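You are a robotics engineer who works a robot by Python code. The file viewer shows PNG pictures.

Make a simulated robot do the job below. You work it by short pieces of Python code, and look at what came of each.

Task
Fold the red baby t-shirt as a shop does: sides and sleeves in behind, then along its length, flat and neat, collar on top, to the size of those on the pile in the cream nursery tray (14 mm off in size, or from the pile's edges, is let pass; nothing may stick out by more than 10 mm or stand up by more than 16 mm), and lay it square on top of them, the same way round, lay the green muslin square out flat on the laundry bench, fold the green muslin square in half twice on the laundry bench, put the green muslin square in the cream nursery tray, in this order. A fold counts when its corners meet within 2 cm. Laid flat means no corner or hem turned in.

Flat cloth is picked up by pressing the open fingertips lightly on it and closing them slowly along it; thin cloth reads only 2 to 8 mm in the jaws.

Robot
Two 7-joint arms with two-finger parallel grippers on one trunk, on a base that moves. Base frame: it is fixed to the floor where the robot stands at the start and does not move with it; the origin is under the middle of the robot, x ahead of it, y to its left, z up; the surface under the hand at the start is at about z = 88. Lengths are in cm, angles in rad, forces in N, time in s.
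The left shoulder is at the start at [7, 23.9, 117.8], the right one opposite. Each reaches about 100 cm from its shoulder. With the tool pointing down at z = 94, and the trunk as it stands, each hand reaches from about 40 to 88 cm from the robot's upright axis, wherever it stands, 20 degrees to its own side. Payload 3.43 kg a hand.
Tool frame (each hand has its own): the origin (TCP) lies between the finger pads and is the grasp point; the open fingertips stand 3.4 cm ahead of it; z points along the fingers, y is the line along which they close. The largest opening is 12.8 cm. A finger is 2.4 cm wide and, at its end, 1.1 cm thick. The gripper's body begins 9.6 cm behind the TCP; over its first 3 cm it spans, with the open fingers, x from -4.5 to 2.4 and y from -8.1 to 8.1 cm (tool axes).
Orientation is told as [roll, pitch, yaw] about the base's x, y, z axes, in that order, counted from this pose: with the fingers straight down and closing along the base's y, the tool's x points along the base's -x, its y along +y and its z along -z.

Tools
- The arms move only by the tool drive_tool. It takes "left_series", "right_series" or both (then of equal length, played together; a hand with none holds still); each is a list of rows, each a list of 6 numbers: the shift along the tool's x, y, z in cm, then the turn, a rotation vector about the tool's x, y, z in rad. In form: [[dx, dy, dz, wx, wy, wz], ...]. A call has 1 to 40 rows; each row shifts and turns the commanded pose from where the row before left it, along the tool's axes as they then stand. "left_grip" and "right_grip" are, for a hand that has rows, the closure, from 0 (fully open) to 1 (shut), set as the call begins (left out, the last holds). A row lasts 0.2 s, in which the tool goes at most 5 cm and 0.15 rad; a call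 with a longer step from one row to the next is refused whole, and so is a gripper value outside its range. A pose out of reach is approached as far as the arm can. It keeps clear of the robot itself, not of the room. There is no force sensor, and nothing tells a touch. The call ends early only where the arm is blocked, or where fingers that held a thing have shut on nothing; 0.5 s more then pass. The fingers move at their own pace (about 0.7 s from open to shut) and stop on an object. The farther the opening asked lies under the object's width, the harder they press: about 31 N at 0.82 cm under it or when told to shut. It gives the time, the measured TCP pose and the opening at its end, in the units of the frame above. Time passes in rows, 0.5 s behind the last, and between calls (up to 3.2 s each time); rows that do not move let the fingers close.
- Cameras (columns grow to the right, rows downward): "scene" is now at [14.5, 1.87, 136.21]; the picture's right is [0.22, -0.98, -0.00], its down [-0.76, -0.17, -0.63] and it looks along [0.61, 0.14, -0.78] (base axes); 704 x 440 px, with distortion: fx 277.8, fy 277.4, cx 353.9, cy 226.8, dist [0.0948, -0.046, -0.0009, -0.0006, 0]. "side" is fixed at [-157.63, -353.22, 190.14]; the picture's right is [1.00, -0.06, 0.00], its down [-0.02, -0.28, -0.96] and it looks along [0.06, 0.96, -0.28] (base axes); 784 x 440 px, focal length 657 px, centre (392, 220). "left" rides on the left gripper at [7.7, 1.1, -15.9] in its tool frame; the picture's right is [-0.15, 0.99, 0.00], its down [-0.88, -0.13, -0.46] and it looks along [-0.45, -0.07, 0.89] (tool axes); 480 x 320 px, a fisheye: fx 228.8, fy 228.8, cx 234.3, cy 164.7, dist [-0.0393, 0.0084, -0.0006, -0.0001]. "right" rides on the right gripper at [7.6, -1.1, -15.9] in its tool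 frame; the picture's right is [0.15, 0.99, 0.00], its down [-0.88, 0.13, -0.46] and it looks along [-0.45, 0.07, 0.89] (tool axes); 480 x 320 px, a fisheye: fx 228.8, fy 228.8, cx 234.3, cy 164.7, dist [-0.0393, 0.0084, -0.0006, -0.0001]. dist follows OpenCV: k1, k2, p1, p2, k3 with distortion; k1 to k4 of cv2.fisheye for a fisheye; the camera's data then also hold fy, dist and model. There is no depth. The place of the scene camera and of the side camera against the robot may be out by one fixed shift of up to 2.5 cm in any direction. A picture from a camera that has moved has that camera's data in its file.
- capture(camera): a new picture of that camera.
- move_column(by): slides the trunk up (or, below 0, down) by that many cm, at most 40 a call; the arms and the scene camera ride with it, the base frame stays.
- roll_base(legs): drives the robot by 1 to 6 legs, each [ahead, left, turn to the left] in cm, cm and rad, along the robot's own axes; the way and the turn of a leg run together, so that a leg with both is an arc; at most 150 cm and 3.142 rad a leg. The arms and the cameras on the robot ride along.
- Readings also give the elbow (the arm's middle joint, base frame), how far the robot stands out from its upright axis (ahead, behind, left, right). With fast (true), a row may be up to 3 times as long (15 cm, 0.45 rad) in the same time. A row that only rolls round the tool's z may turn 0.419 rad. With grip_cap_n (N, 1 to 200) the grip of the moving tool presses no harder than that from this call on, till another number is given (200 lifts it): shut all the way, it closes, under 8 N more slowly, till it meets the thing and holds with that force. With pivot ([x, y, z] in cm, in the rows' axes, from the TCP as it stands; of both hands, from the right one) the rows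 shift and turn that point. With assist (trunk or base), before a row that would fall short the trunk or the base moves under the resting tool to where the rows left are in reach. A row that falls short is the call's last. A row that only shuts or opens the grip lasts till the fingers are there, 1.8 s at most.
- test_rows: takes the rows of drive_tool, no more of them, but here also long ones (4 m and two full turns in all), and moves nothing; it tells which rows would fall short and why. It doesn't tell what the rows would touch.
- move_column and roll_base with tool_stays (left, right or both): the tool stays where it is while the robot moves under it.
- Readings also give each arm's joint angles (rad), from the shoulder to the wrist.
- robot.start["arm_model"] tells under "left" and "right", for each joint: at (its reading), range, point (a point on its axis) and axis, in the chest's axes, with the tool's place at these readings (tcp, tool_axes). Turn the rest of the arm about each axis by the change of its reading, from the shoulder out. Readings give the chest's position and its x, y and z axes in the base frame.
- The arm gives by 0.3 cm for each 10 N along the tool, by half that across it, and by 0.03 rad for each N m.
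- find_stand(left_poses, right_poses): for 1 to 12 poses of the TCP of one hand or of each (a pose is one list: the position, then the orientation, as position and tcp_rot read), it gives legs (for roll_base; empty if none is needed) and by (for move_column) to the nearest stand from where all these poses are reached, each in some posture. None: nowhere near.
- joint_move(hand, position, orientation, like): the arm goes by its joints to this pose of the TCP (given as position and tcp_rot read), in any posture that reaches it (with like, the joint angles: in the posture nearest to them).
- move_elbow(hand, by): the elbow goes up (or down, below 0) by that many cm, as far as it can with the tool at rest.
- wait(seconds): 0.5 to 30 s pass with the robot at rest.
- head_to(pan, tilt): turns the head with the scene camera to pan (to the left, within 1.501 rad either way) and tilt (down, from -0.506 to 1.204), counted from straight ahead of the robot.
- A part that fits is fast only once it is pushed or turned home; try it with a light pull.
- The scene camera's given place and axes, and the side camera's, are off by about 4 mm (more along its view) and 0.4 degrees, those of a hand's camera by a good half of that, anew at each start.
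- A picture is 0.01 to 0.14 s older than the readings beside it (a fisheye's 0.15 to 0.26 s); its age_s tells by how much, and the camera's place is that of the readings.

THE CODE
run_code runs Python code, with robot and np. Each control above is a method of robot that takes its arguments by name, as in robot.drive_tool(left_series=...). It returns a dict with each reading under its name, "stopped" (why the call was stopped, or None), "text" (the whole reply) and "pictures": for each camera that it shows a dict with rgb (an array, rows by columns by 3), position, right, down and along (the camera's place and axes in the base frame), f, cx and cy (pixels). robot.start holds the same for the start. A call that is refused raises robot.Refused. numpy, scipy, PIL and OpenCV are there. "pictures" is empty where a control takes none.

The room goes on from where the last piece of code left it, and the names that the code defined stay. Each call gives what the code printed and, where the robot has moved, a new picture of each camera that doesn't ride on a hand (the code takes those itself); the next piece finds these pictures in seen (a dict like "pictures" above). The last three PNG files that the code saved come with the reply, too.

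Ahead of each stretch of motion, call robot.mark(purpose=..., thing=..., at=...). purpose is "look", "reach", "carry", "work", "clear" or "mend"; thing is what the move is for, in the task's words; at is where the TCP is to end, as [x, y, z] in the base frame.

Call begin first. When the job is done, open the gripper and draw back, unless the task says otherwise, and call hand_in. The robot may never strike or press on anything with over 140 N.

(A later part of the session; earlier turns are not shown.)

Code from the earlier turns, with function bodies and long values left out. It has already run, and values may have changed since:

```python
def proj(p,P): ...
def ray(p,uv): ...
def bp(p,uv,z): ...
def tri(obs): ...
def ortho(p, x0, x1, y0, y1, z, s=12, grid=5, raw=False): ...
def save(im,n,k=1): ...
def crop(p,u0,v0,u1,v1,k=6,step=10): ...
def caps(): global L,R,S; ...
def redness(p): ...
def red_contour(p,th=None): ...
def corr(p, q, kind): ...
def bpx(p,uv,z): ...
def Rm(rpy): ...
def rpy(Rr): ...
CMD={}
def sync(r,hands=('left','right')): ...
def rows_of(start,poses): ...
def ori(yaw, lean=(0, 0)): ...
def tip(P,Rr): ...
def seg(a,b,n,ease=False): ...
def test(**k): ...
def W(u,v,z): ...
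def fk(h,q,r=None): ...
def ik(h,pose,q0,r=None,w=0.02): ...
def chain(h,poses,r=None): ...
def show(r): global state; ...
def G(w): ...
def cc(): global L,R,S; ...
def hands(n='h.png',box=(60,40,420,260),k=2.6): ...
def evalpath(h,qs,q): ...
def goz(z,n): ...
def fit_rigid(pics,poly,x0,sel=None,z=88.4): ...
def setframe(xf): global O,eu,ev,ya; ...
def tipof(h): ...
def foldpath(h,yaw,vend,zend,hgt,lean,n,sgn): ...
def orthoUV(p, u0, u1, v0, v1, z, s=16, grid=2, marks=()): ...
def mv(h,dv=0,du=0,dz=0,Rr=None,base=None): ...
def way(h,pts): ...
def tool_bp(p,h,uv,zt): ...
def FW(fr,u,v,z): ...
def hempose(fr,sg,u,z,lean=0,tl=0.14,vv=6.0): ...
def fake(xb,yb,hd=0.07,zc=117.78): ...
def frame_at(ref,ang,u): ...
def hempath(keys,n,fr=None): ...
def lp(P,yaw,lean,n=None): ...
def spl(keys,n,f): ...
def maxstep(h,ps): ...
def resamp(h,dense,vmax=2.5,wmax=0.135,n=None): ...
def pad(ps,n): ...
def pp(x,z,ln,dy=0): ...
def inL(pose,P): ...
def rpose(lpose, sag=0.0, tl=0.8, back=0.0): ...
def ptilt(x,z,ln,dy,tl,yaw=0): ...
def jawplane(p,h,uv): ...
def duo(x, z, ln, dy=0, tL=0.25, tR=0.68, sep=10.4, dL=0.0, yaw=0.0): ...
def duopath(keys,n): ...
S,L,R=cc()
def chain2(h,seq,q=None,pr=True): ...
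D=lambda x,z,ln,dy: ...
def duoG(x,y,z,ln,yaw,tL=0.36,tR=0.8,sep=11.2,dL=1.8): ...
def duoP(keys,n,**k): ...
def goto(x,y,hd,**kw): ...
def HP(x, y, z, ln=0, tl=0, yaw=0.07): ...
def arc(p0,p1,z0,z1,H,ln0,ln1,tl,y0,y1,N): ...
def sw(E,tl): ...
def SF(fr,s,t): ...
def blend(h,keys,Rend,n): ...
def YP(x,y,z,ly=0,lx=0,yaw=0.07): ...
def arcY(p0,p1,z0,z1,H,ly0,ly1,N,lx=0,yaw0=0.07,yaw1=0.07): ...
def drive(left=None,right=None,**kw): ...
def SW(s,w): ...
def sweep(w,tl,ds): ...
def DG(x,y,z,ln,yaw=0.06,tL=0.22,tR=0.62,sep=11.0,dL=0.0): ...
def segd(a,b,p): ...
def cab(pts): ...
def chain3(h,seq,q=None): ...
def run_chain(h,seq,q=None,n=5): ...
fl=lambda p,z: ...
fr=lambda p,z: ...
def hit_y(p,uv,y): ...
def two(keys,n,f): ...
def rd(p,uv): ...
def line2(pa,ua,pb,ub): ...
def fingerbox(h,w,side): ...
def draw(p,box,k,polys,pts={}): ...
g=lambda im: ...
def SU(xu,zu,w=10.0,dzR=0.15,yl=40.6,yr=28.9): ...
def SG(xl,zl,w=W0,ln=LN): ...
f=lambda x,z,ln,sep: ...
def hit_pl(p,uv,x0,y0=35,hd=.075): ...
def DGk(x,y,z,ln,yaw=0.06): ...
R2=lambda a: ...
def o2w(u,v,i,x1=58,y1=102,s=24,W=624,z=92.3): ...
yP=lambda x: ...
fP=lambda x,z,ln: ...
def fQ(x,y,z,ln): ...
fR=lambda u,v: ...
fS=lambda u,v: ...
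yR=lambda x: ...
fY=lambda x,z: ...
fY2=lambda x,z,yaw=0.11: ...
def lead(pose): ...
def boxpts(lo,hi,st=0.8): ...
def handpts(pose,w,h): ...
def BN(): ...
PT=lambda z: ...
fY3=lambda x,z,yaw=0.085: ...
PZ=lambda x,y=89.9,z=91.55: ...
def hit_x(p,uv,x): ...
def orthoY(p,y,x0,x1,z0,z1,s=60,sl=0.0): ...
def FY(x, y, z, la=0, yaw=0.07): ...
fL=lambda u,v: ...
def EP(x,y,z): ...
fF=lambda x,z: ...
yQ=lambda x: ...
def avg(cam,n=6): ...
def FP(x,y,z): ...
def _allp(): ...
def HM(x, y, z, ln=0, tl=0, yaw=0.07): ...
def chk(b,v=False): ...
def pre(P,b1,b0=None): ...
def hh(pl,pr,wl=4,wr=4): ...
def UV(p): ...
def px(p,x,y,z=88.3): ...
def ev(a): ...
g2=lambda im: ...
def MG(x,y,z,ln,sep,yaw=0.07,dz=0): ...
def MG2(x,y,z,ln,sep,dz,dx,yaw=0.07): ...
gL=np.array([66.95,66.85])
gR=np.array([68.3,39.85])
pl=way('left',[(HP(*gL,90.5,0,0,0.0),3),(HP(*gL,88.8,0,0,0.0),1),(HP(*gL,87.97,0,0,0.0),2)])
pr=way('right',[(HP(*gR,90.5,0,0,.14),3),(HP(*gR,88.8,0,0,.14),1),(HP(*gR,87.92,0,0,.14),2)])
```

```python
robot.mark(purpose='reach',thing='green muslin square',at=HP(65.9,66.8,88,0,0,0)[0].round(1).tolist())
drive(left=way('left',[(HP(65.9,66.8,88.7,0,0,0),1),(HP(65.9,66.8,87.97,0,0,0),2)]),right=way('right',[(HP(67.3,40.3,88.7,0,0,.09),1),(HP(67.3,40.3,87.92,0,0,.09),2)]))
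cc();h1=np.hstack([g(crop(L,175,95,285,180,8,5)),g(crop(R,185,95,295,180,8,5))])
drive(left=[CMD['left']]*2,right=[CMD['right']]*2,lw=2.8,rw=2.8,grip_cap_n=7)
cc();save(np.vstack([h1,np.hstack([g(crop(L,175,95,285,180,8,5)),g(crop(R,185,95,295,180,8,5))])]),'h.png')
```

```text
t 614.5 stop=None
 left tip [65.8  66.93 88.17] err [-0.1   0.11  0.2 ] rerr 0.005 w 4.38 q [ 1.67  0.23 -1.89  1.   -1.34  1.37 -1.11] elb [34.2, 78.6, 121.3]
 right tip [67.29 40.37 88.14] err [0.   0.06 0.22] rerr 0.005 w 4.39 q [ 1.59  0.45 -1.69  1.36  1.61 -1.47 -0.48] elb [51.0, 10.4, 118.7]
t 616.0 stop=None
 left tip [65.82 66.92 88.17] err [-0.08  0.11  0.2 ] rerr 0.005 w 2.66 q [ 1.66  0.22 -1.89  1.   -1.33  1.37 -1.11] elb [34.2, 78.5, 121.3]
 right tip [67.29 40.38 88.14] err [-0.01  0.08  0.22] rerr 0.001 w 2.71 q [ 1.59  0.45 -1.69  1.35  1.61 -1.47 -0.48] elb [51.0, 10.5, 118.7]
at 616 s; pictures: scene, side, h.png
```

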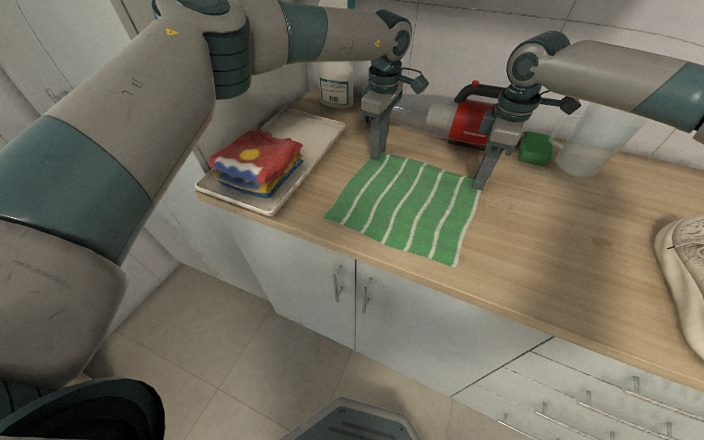

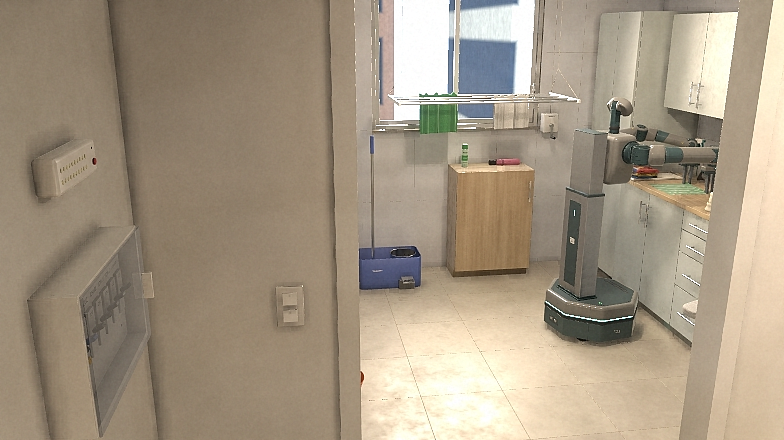

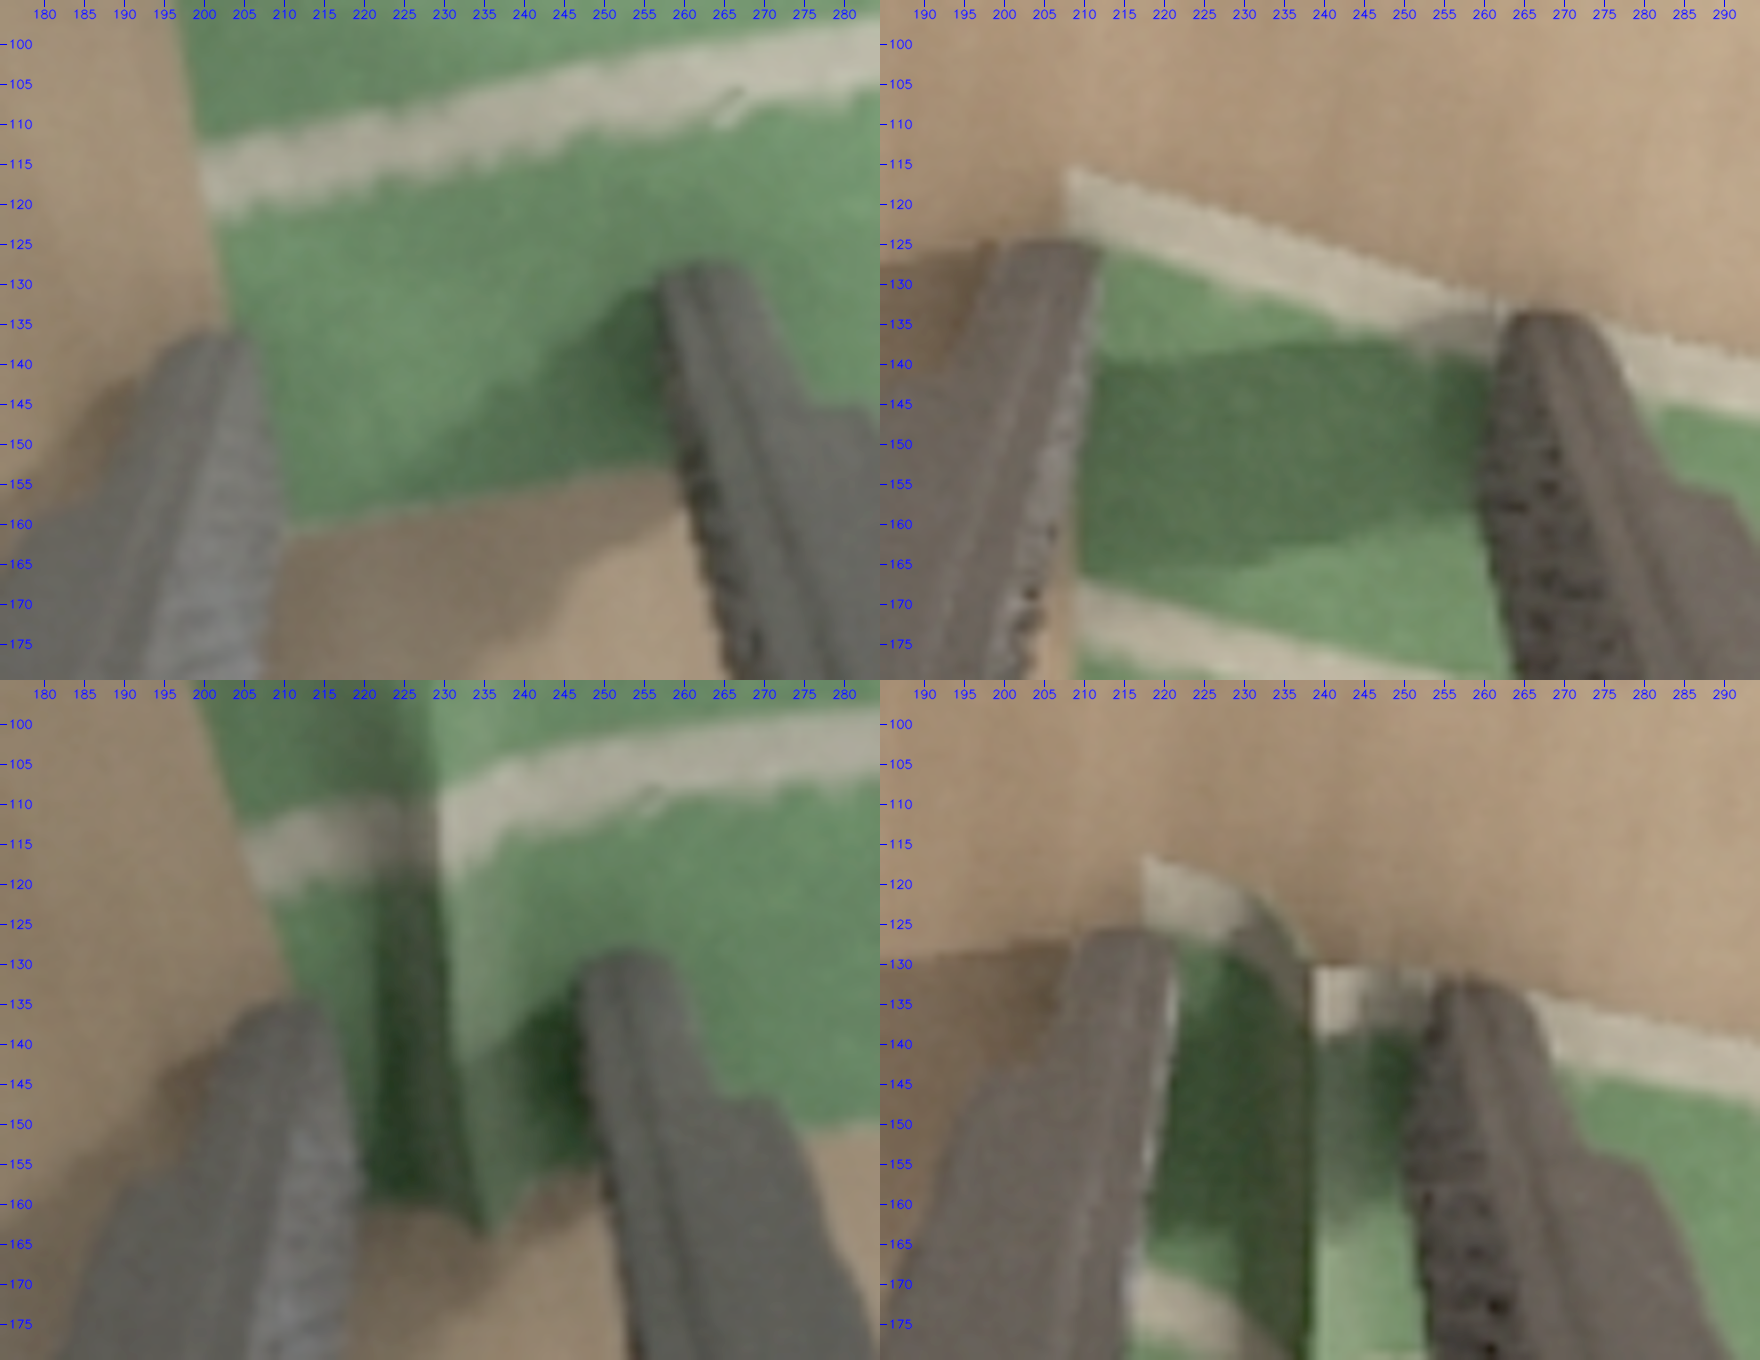

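```python
drive(left=[CMD['left']]*3,right=[CMD['right']]*3,lw=0,rw=0,grip_cap_n=7)
cc();h1=np.hstack([g(crop(L,175,95,285,180,8,5)),g(crop(R,185,95,295,180,8,5))])
robot.mark(purpose='work',thing='green muslin square',at=HP(65.2,66.8,91.5)[0].round(1).tolist())
pl=way('left',[(HP(65.9,66.8,88.3,0,0,0),2),(HP(65.4,66.8,91.3,0.02,0,0.01),3)]);pr=way('right',[(HP(67.3,40.3,88.3,0,0,.09),2),(HP(66.8,40.3,91.3,0.02,0,.08),3)])
drive(left=pl,right=pr,lw=0,rw=0,grip_cap_n=12)
cc();save(np.vstack([h1,np.hstack([g(crop(L,175,95,285,180,8,5)),g(crop(R,185,95,295,180,8,5))])]),'h.png');S['rgb']=avg('scene');save(g(crop(S,295,110,515,290,7)),'a.png')
```

```text
t 618.5 stop=None
 left tip [65.83 66.93 88.17] err [-0.07  0.12  0.2 ] rerr 0.004 w 0.23 q [ 1.66  0.22 -1.89  1.   -1.33  1.38 -1.11] elb [34.2, 78.5, 121.2]
 right tip [67.25 40.38 88.14] err [-0.05  0.07  0.22] rerr 0.004 w 0.23 q [ 1.59  0.45 -1.68  1.36  1.61 -1.47 -0.48] elb [51.0, 10.4, 118.6]
t 620.0 stop=None
 left tip [65.36 66.93 91.31] err [-0.03  0.14  0.01] rerr 0.004 w 0.23 q [ 1.73  0.26 -1.91  1.07 -1.3   1.37 -1.07] elb [33.4, 79.6, 123.7]
 right tip [66.79 40.34 91.26] err [-0.    0.04 -0.04] rerr 0.005 w 0.23 q [ 1.65  0.46 -1.69  1.4   1.64 -1.49 -0.44] elb [50.9, 9.8, 120.7]
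at 620 s; pictures: scene, side, h.png, a.png
```

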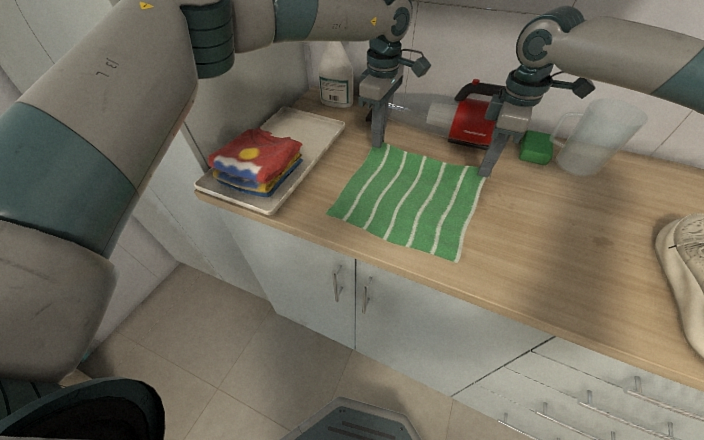

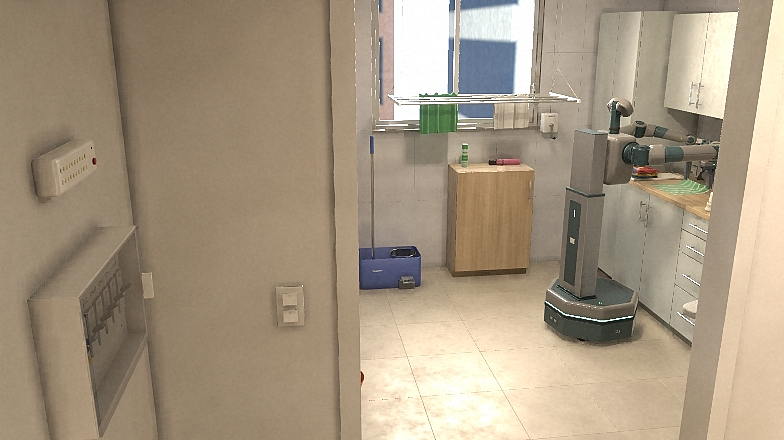

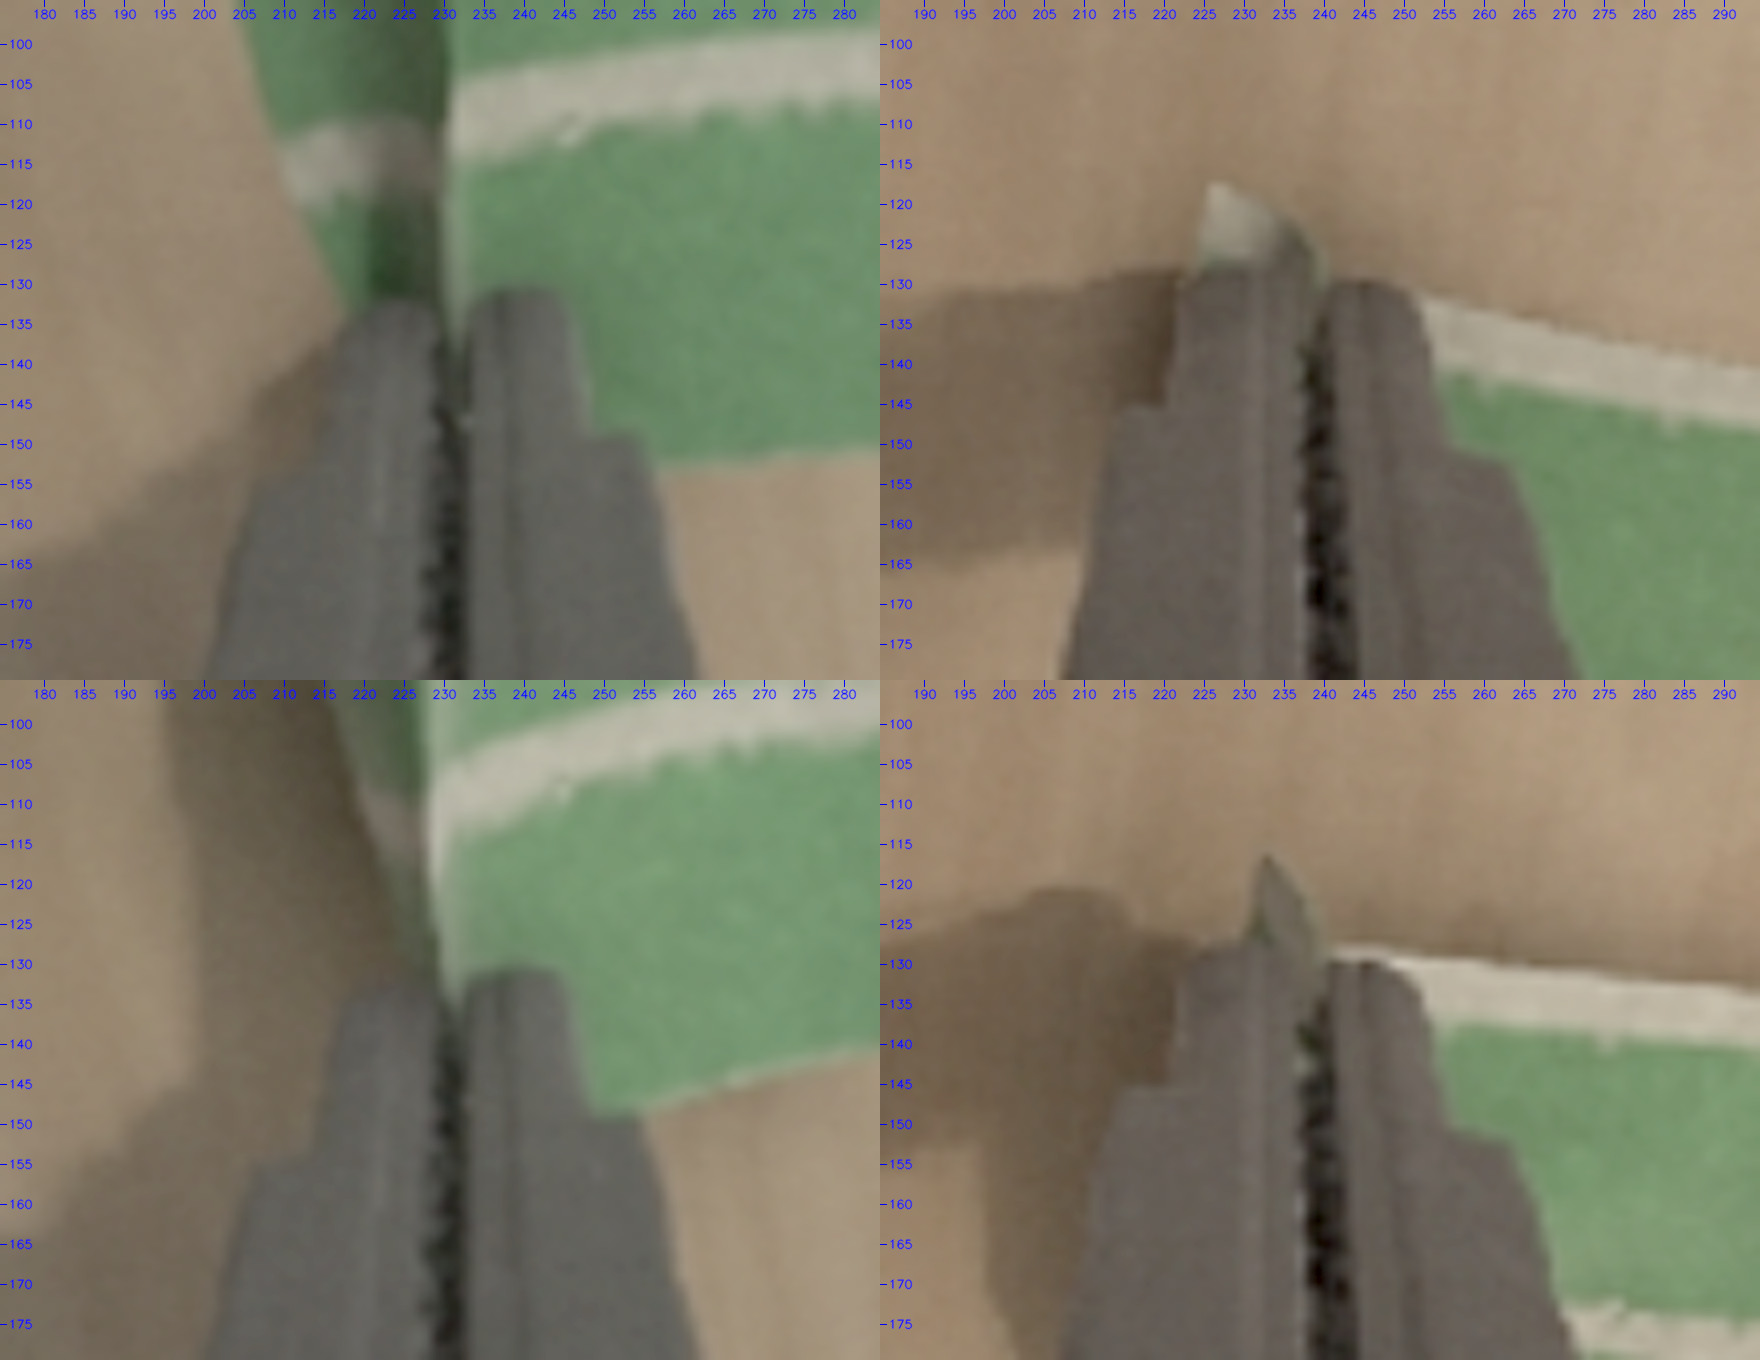

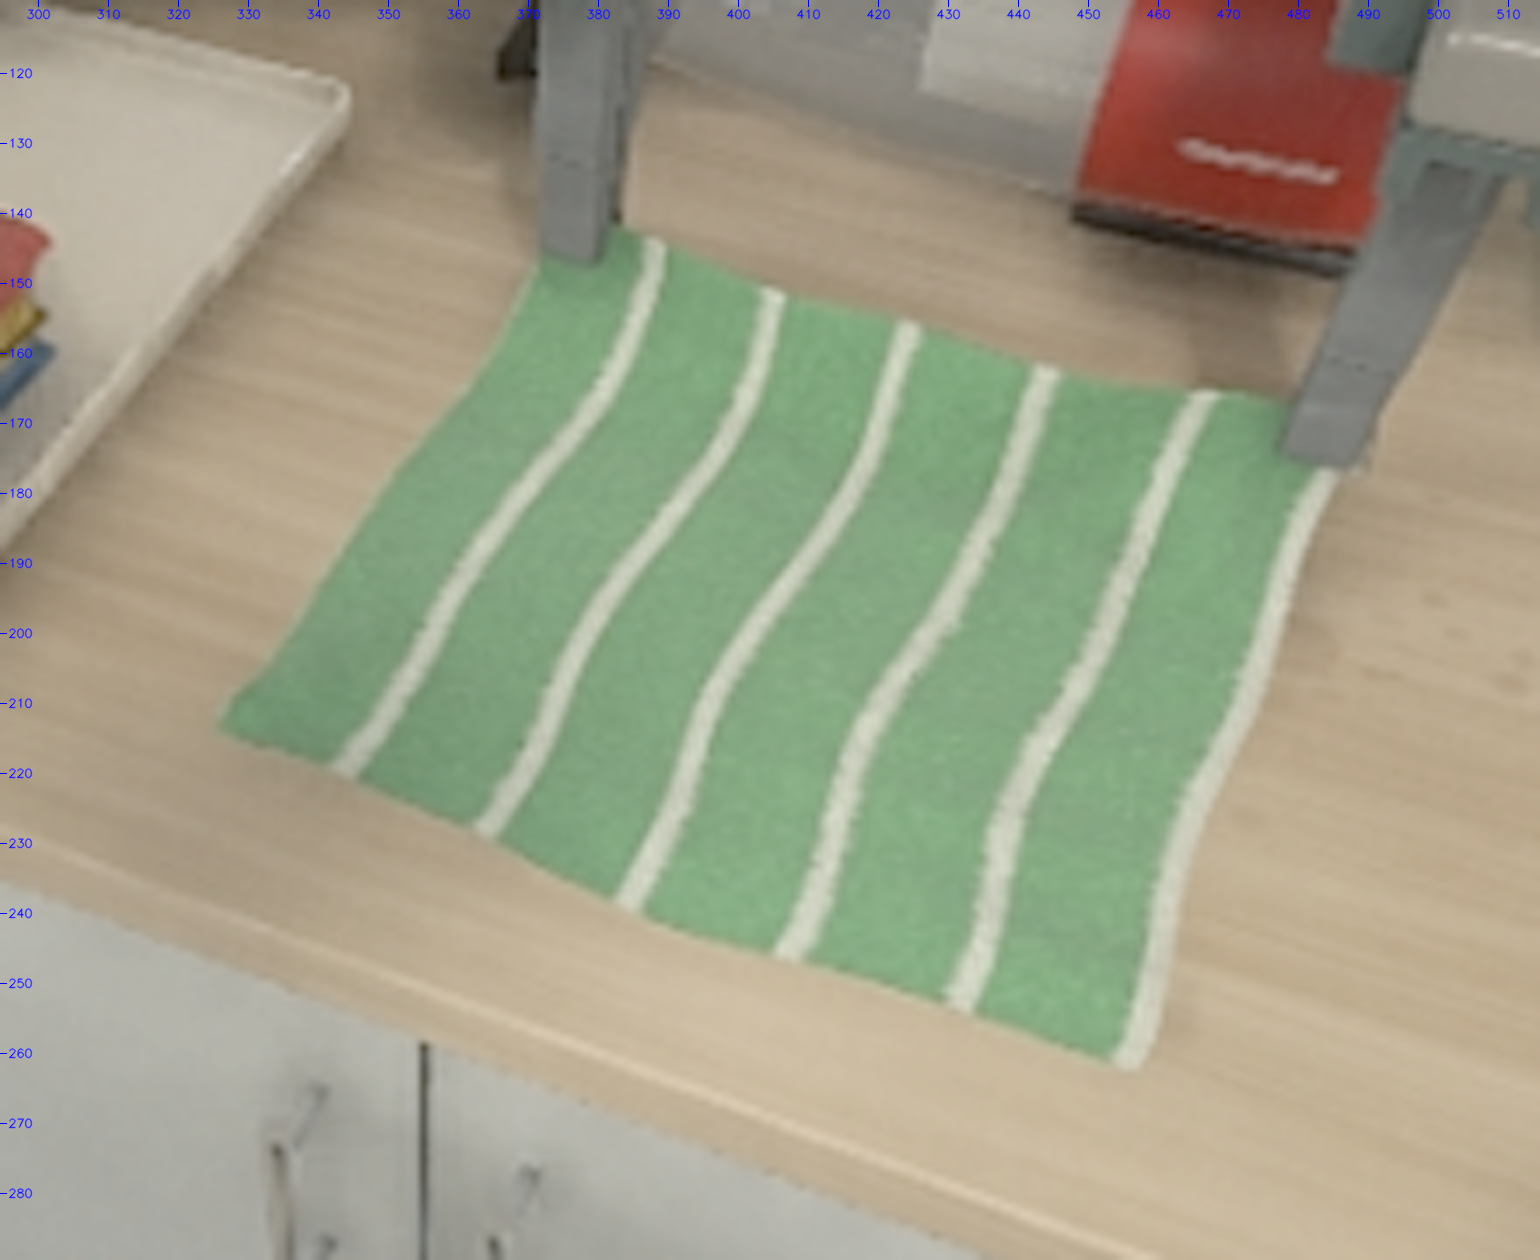

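```python
NL=bp(S,(325.7,214),88.15)[0]+[.15,.25,0];NR=bp(S,(458.2,262.5),88.12)[0]+[.2,.05,0];print(NL,NR)
def F1(s,z,ln):
    a=np.array([65.4,66.8])*(1-s)+np.array([NL[0]+5.0,66.35])*s;b=np.array([66.8,40.3])*(1-s)+np.array([NR[0]+5.0,40.0])*s
    return HP(*a,z,ln,0,.01+.04*s),HP(*b,z,ln,0,.08-.03*s)
keys=[[0,91.3,.02],[.14,95.0,.2],[.38,97.2,.42],[.64,96.6,.64],[.88,93.2,.82]]
pl,pr=two(keys,15,F1)
t=test(left=pl,right=pr)
robot.mark(purpose='work',thing='green muslin square',at=F1(1,91,.85)[0][0].round(1).tolist())
drive(left=pl,right=pr)
cc();hands('h.png',(0,0,480,320),2);S['rgb']=avg('scene');save(g(crop(S,295,130,515,300,7)),'a.png')
```

```text
[40.56 67.46 88.15] [42.45 37.95 88.12]
every row is in reach
t 624.4 stop=None
 left tip [47.89 66.51 93.17] err [-0.05  0.1  -0.02] rerr 0.004 w 0.23 q [ 1.76  0.77 -2.03  2.44 -2.6   1.26  0.14] elb [19.0, 96.1, 122.8]
 right tip [49.72 40.19 93.18] err [-0.04  0.16  0.  ] rerr 0.009 w 0.23 q [ 1.77  0.32 -2.    2.46  0.85 -1.8   0.83] elb [50.7, 15.7, 124.8]
at 624 s; pictures: scene, side, h.png, a.png
```

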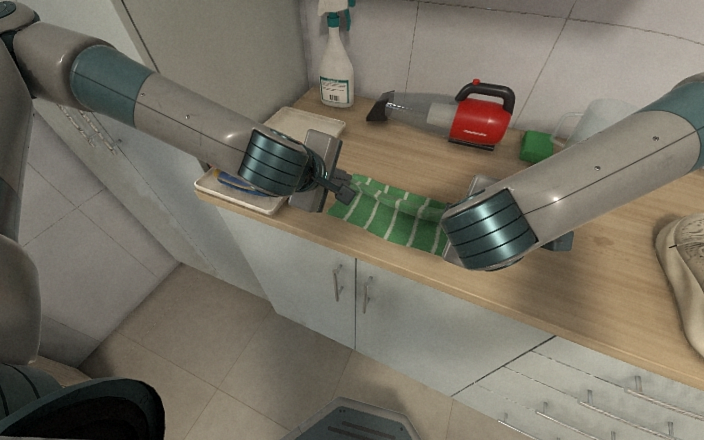

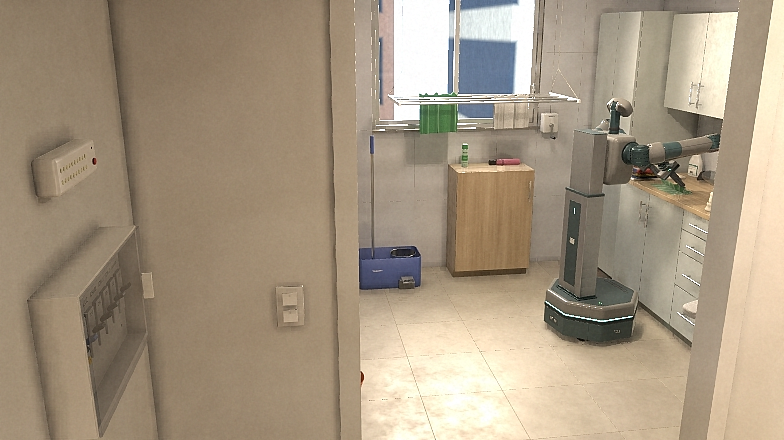

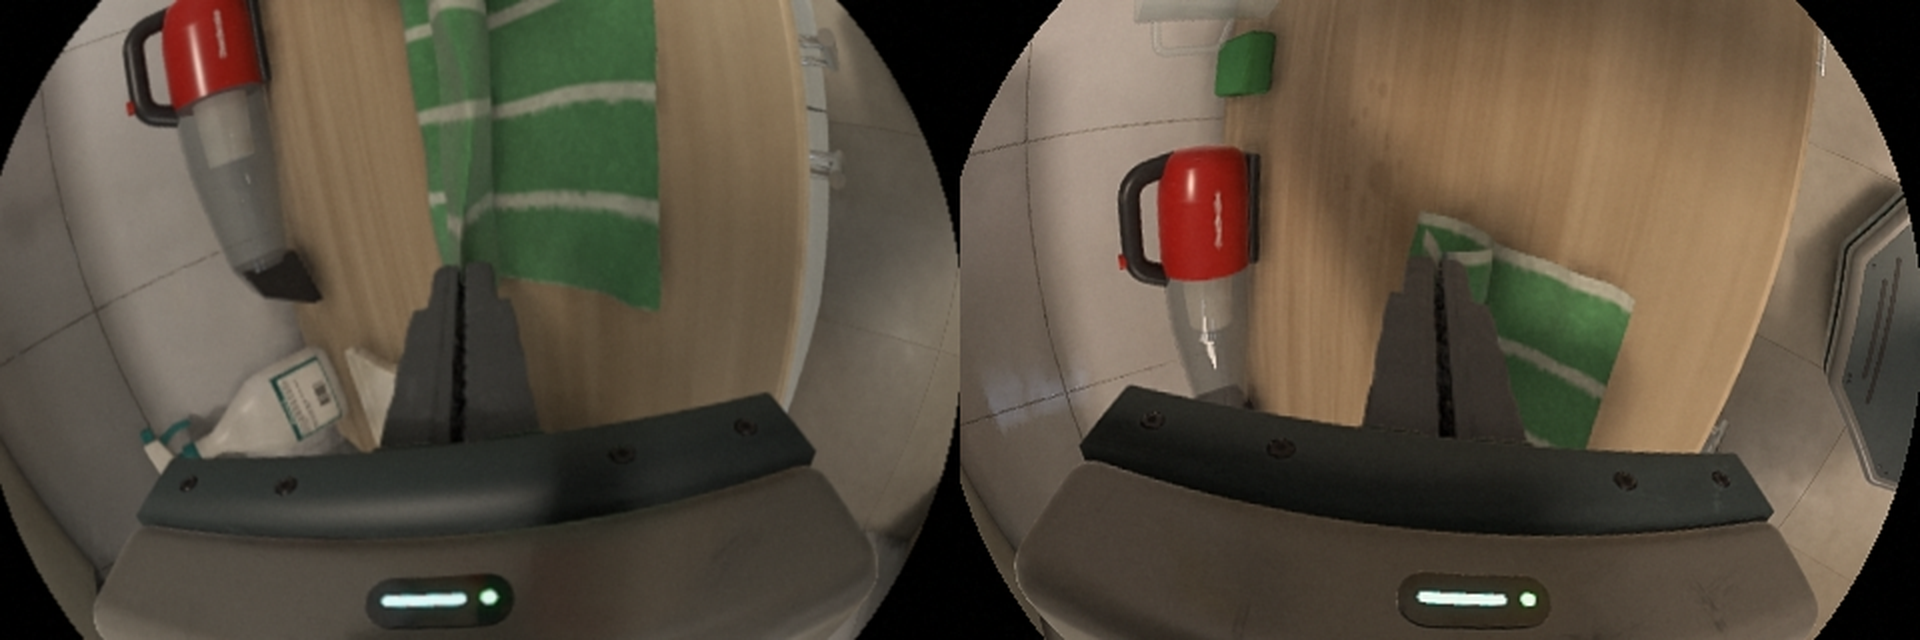

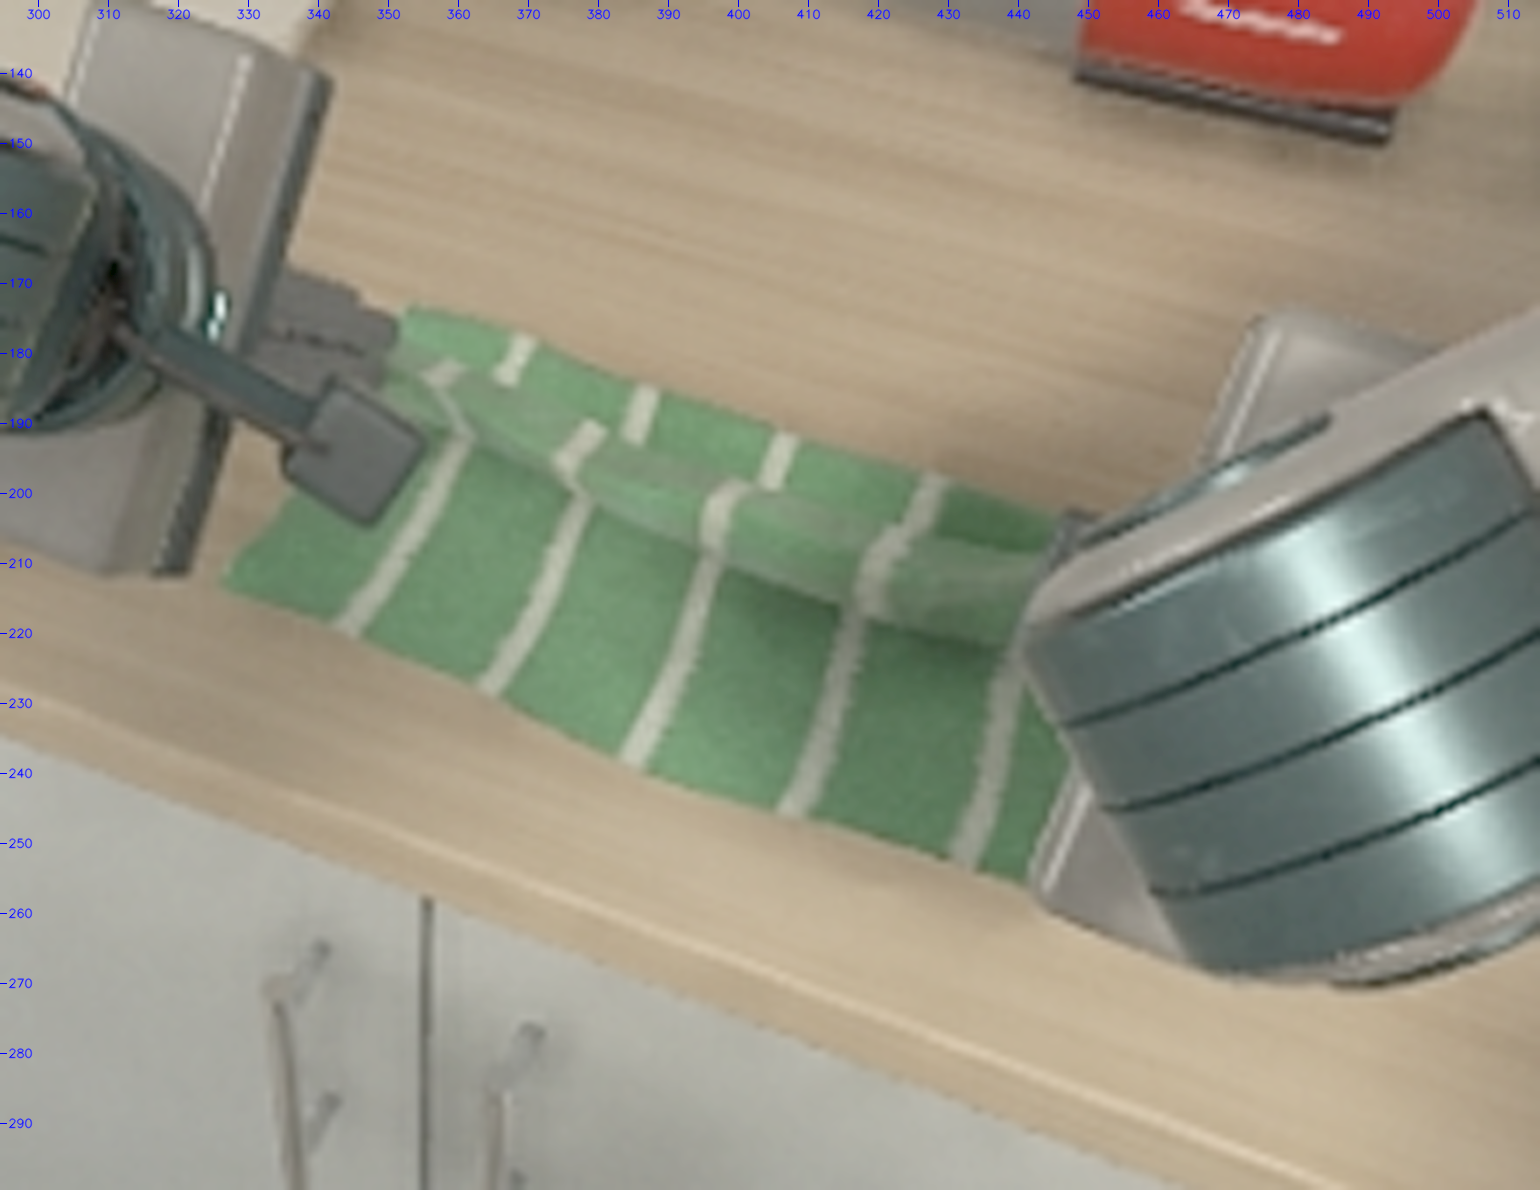

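```python
L['rgb']=avg('left');R['rgb']=avg('right')
save(np.hstack([g(crop(L,190,40,340,170,6,10)),g(crop(R,200,80,350,210,6,10))]),'h.png')
print('NL',bp(L,(330,155),88.15),'NR',bp(R,(337,149.5),88.12))
for z in (89,89.5,90): print(z,'foldL',bp(S,(352.5,173.3),z).round(2),bp(S,(369.5,177.5),z).round(2),bp(L,(210,60),z).round(2),'foldR',bp(R,(229.5,106),z).round(2),bp(S,(428,197.5),z).round(2))
print(tri([(S,(369.5,177.5)),(L,(209.5,60))]))
```

```text
NL [[40.52 67.63 88.15]] NR [[42.4  38.22 88.12]]
89 foldL [[54.27 68.11 89.  ]] [[54.93 63.7  89.  ]] [[54.84 58.97 89.  ]] foldR [[55.85 38.84 89.  ]] [[55.26 48.83 89.  ]]
89.5 foldL [[53.76 67.83 89.5 ]] [[54.42 63.47 89.5 ]] [[54.18 58.94 89.5 ]] foldR [[55.34 38.65 89.5 ]] [[54.74 48.76 89.5 ]]
90 foldL [[53.26 67.55 90.  ]] [[53.9  63.24 90.  ]] [[53.53 58.91 90.  ]] foldR [[54.82 38.46 90.  ]] [[54.23 48.69 90.  ]]
(array([44.49, 58.87, 98.  ]), [array([0.3, 4.7]), array([-13.5,   8. ])])
at 624 s; pictures: h.png
```

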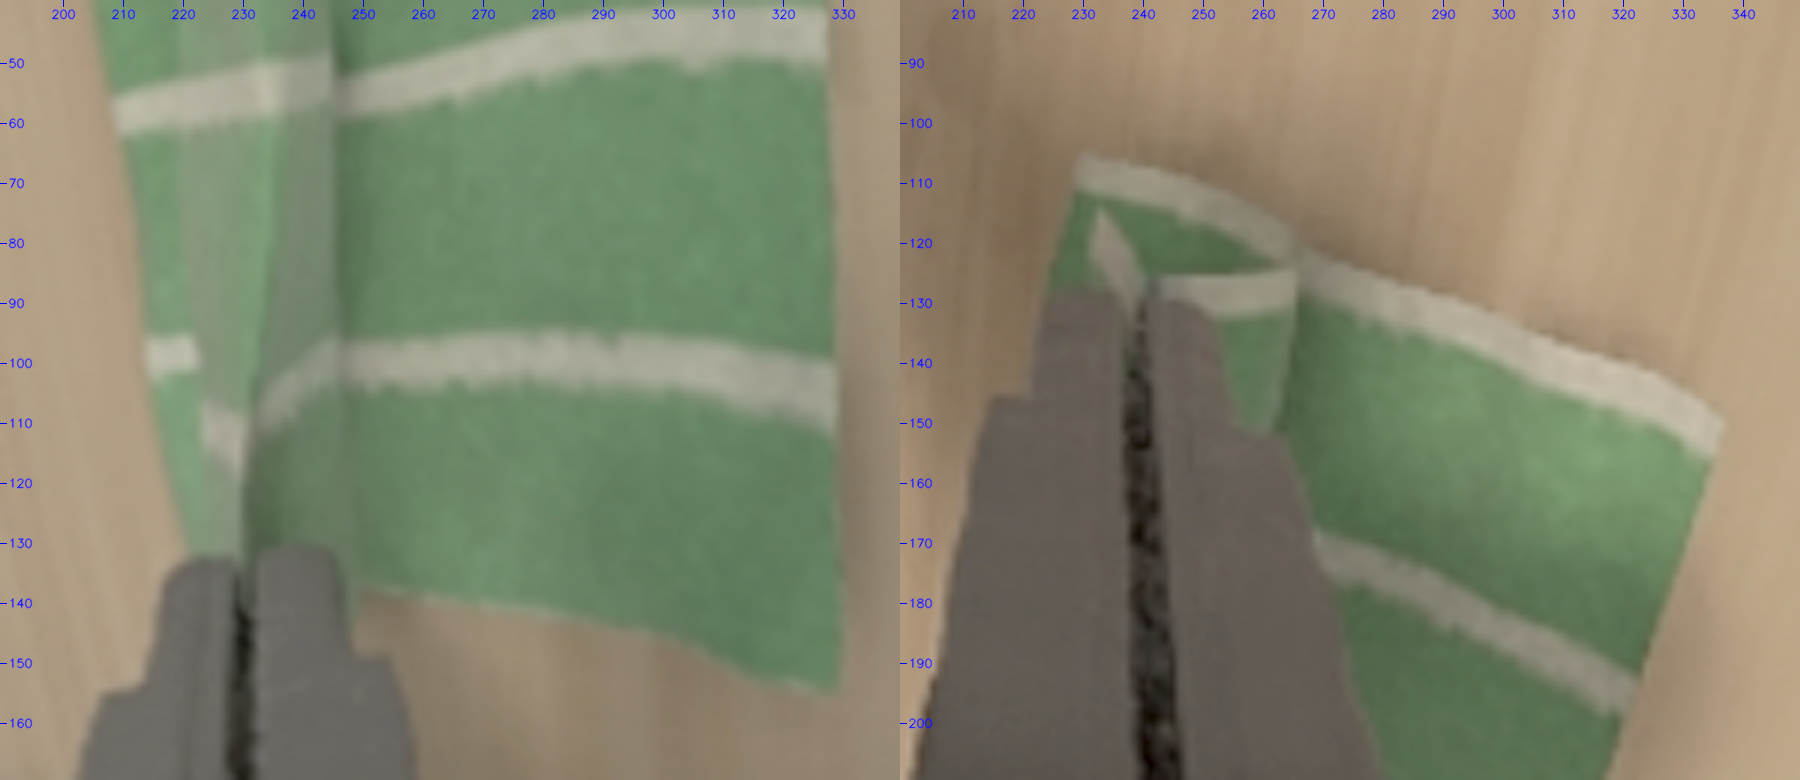

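```python
def F2(dx,z,ln): return HP(40.5+dx,66.3,z,ln,0,.05),HP(42.25+dx,39.95,z,ln,0,.05)
pl,pr=two([[7.45,93.2,.82],[6.0,92.1,.72],[4.9,90.8,.64]],5,F2)
t=test(left=pl,right=pr)
robot.mark(purpose='work',thing='green muslin square',at=pl[-1][0].round(1).tolist())
drive(left=pl,right=pr)
cc();h1=np.hstack([g(crop(L,170,50,330,180,5,10)),g(crop(R,180,70,340,200,5,10))])
drive(left=[CMD['left']]*2,right=[CMD['right']]*2,lw=3.8,rw=3.8,grip_cap_n=200)
cc();save(np.vstack([h1,np.hstack([g(crop(L,170,50,330,180,5,10)),g(crop(R,180,70,340,200,5,10))])]),'h.png');S['rgb']=avg('scene');save(g(crop(S,295,130,515,300,7)),'a.png')
```

```text
every row is in reach
t 625.9 stop=None
 left tip [45.35 66.42 90.81] err [-0.05  0.13  0.01] rerr 0.003 w 0.23 q [ 1.79  0.76 -2.03  2.42 -2.38  1.22  0.08] elb [19.1, 95.9, 123.7]
 right tip [47.1  40.12 90.82] err [-0.04  0.16  0.02] rerr 0.004 w 0.23 q [ 1.74  0.35 -1.94  2.44  0.97 -1.7   0.78] elb [50.8, 14.3, 123.7]
t 626.7 stop=None
 left tip [45.39 66.4  90.81] err [-0.01  0.11  0.01] rerr 0.004 w 3.83 q [ 1.79  0.76 -2.03  2.41 -2.38  1.22  0.08] elb [19.1, 95.9, 123.7]
 right tip [47.13 40.08 90.82] err [-0.    0.12  0.03] rerr 0.005 w 3.83 q [ 1.74  0.35 -1.94  2.44  0.97 -1.7   0.78] elb [50.8, 14.2, 123.7]
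at 627 s; pictures: scene, side, h.png, a.png
```

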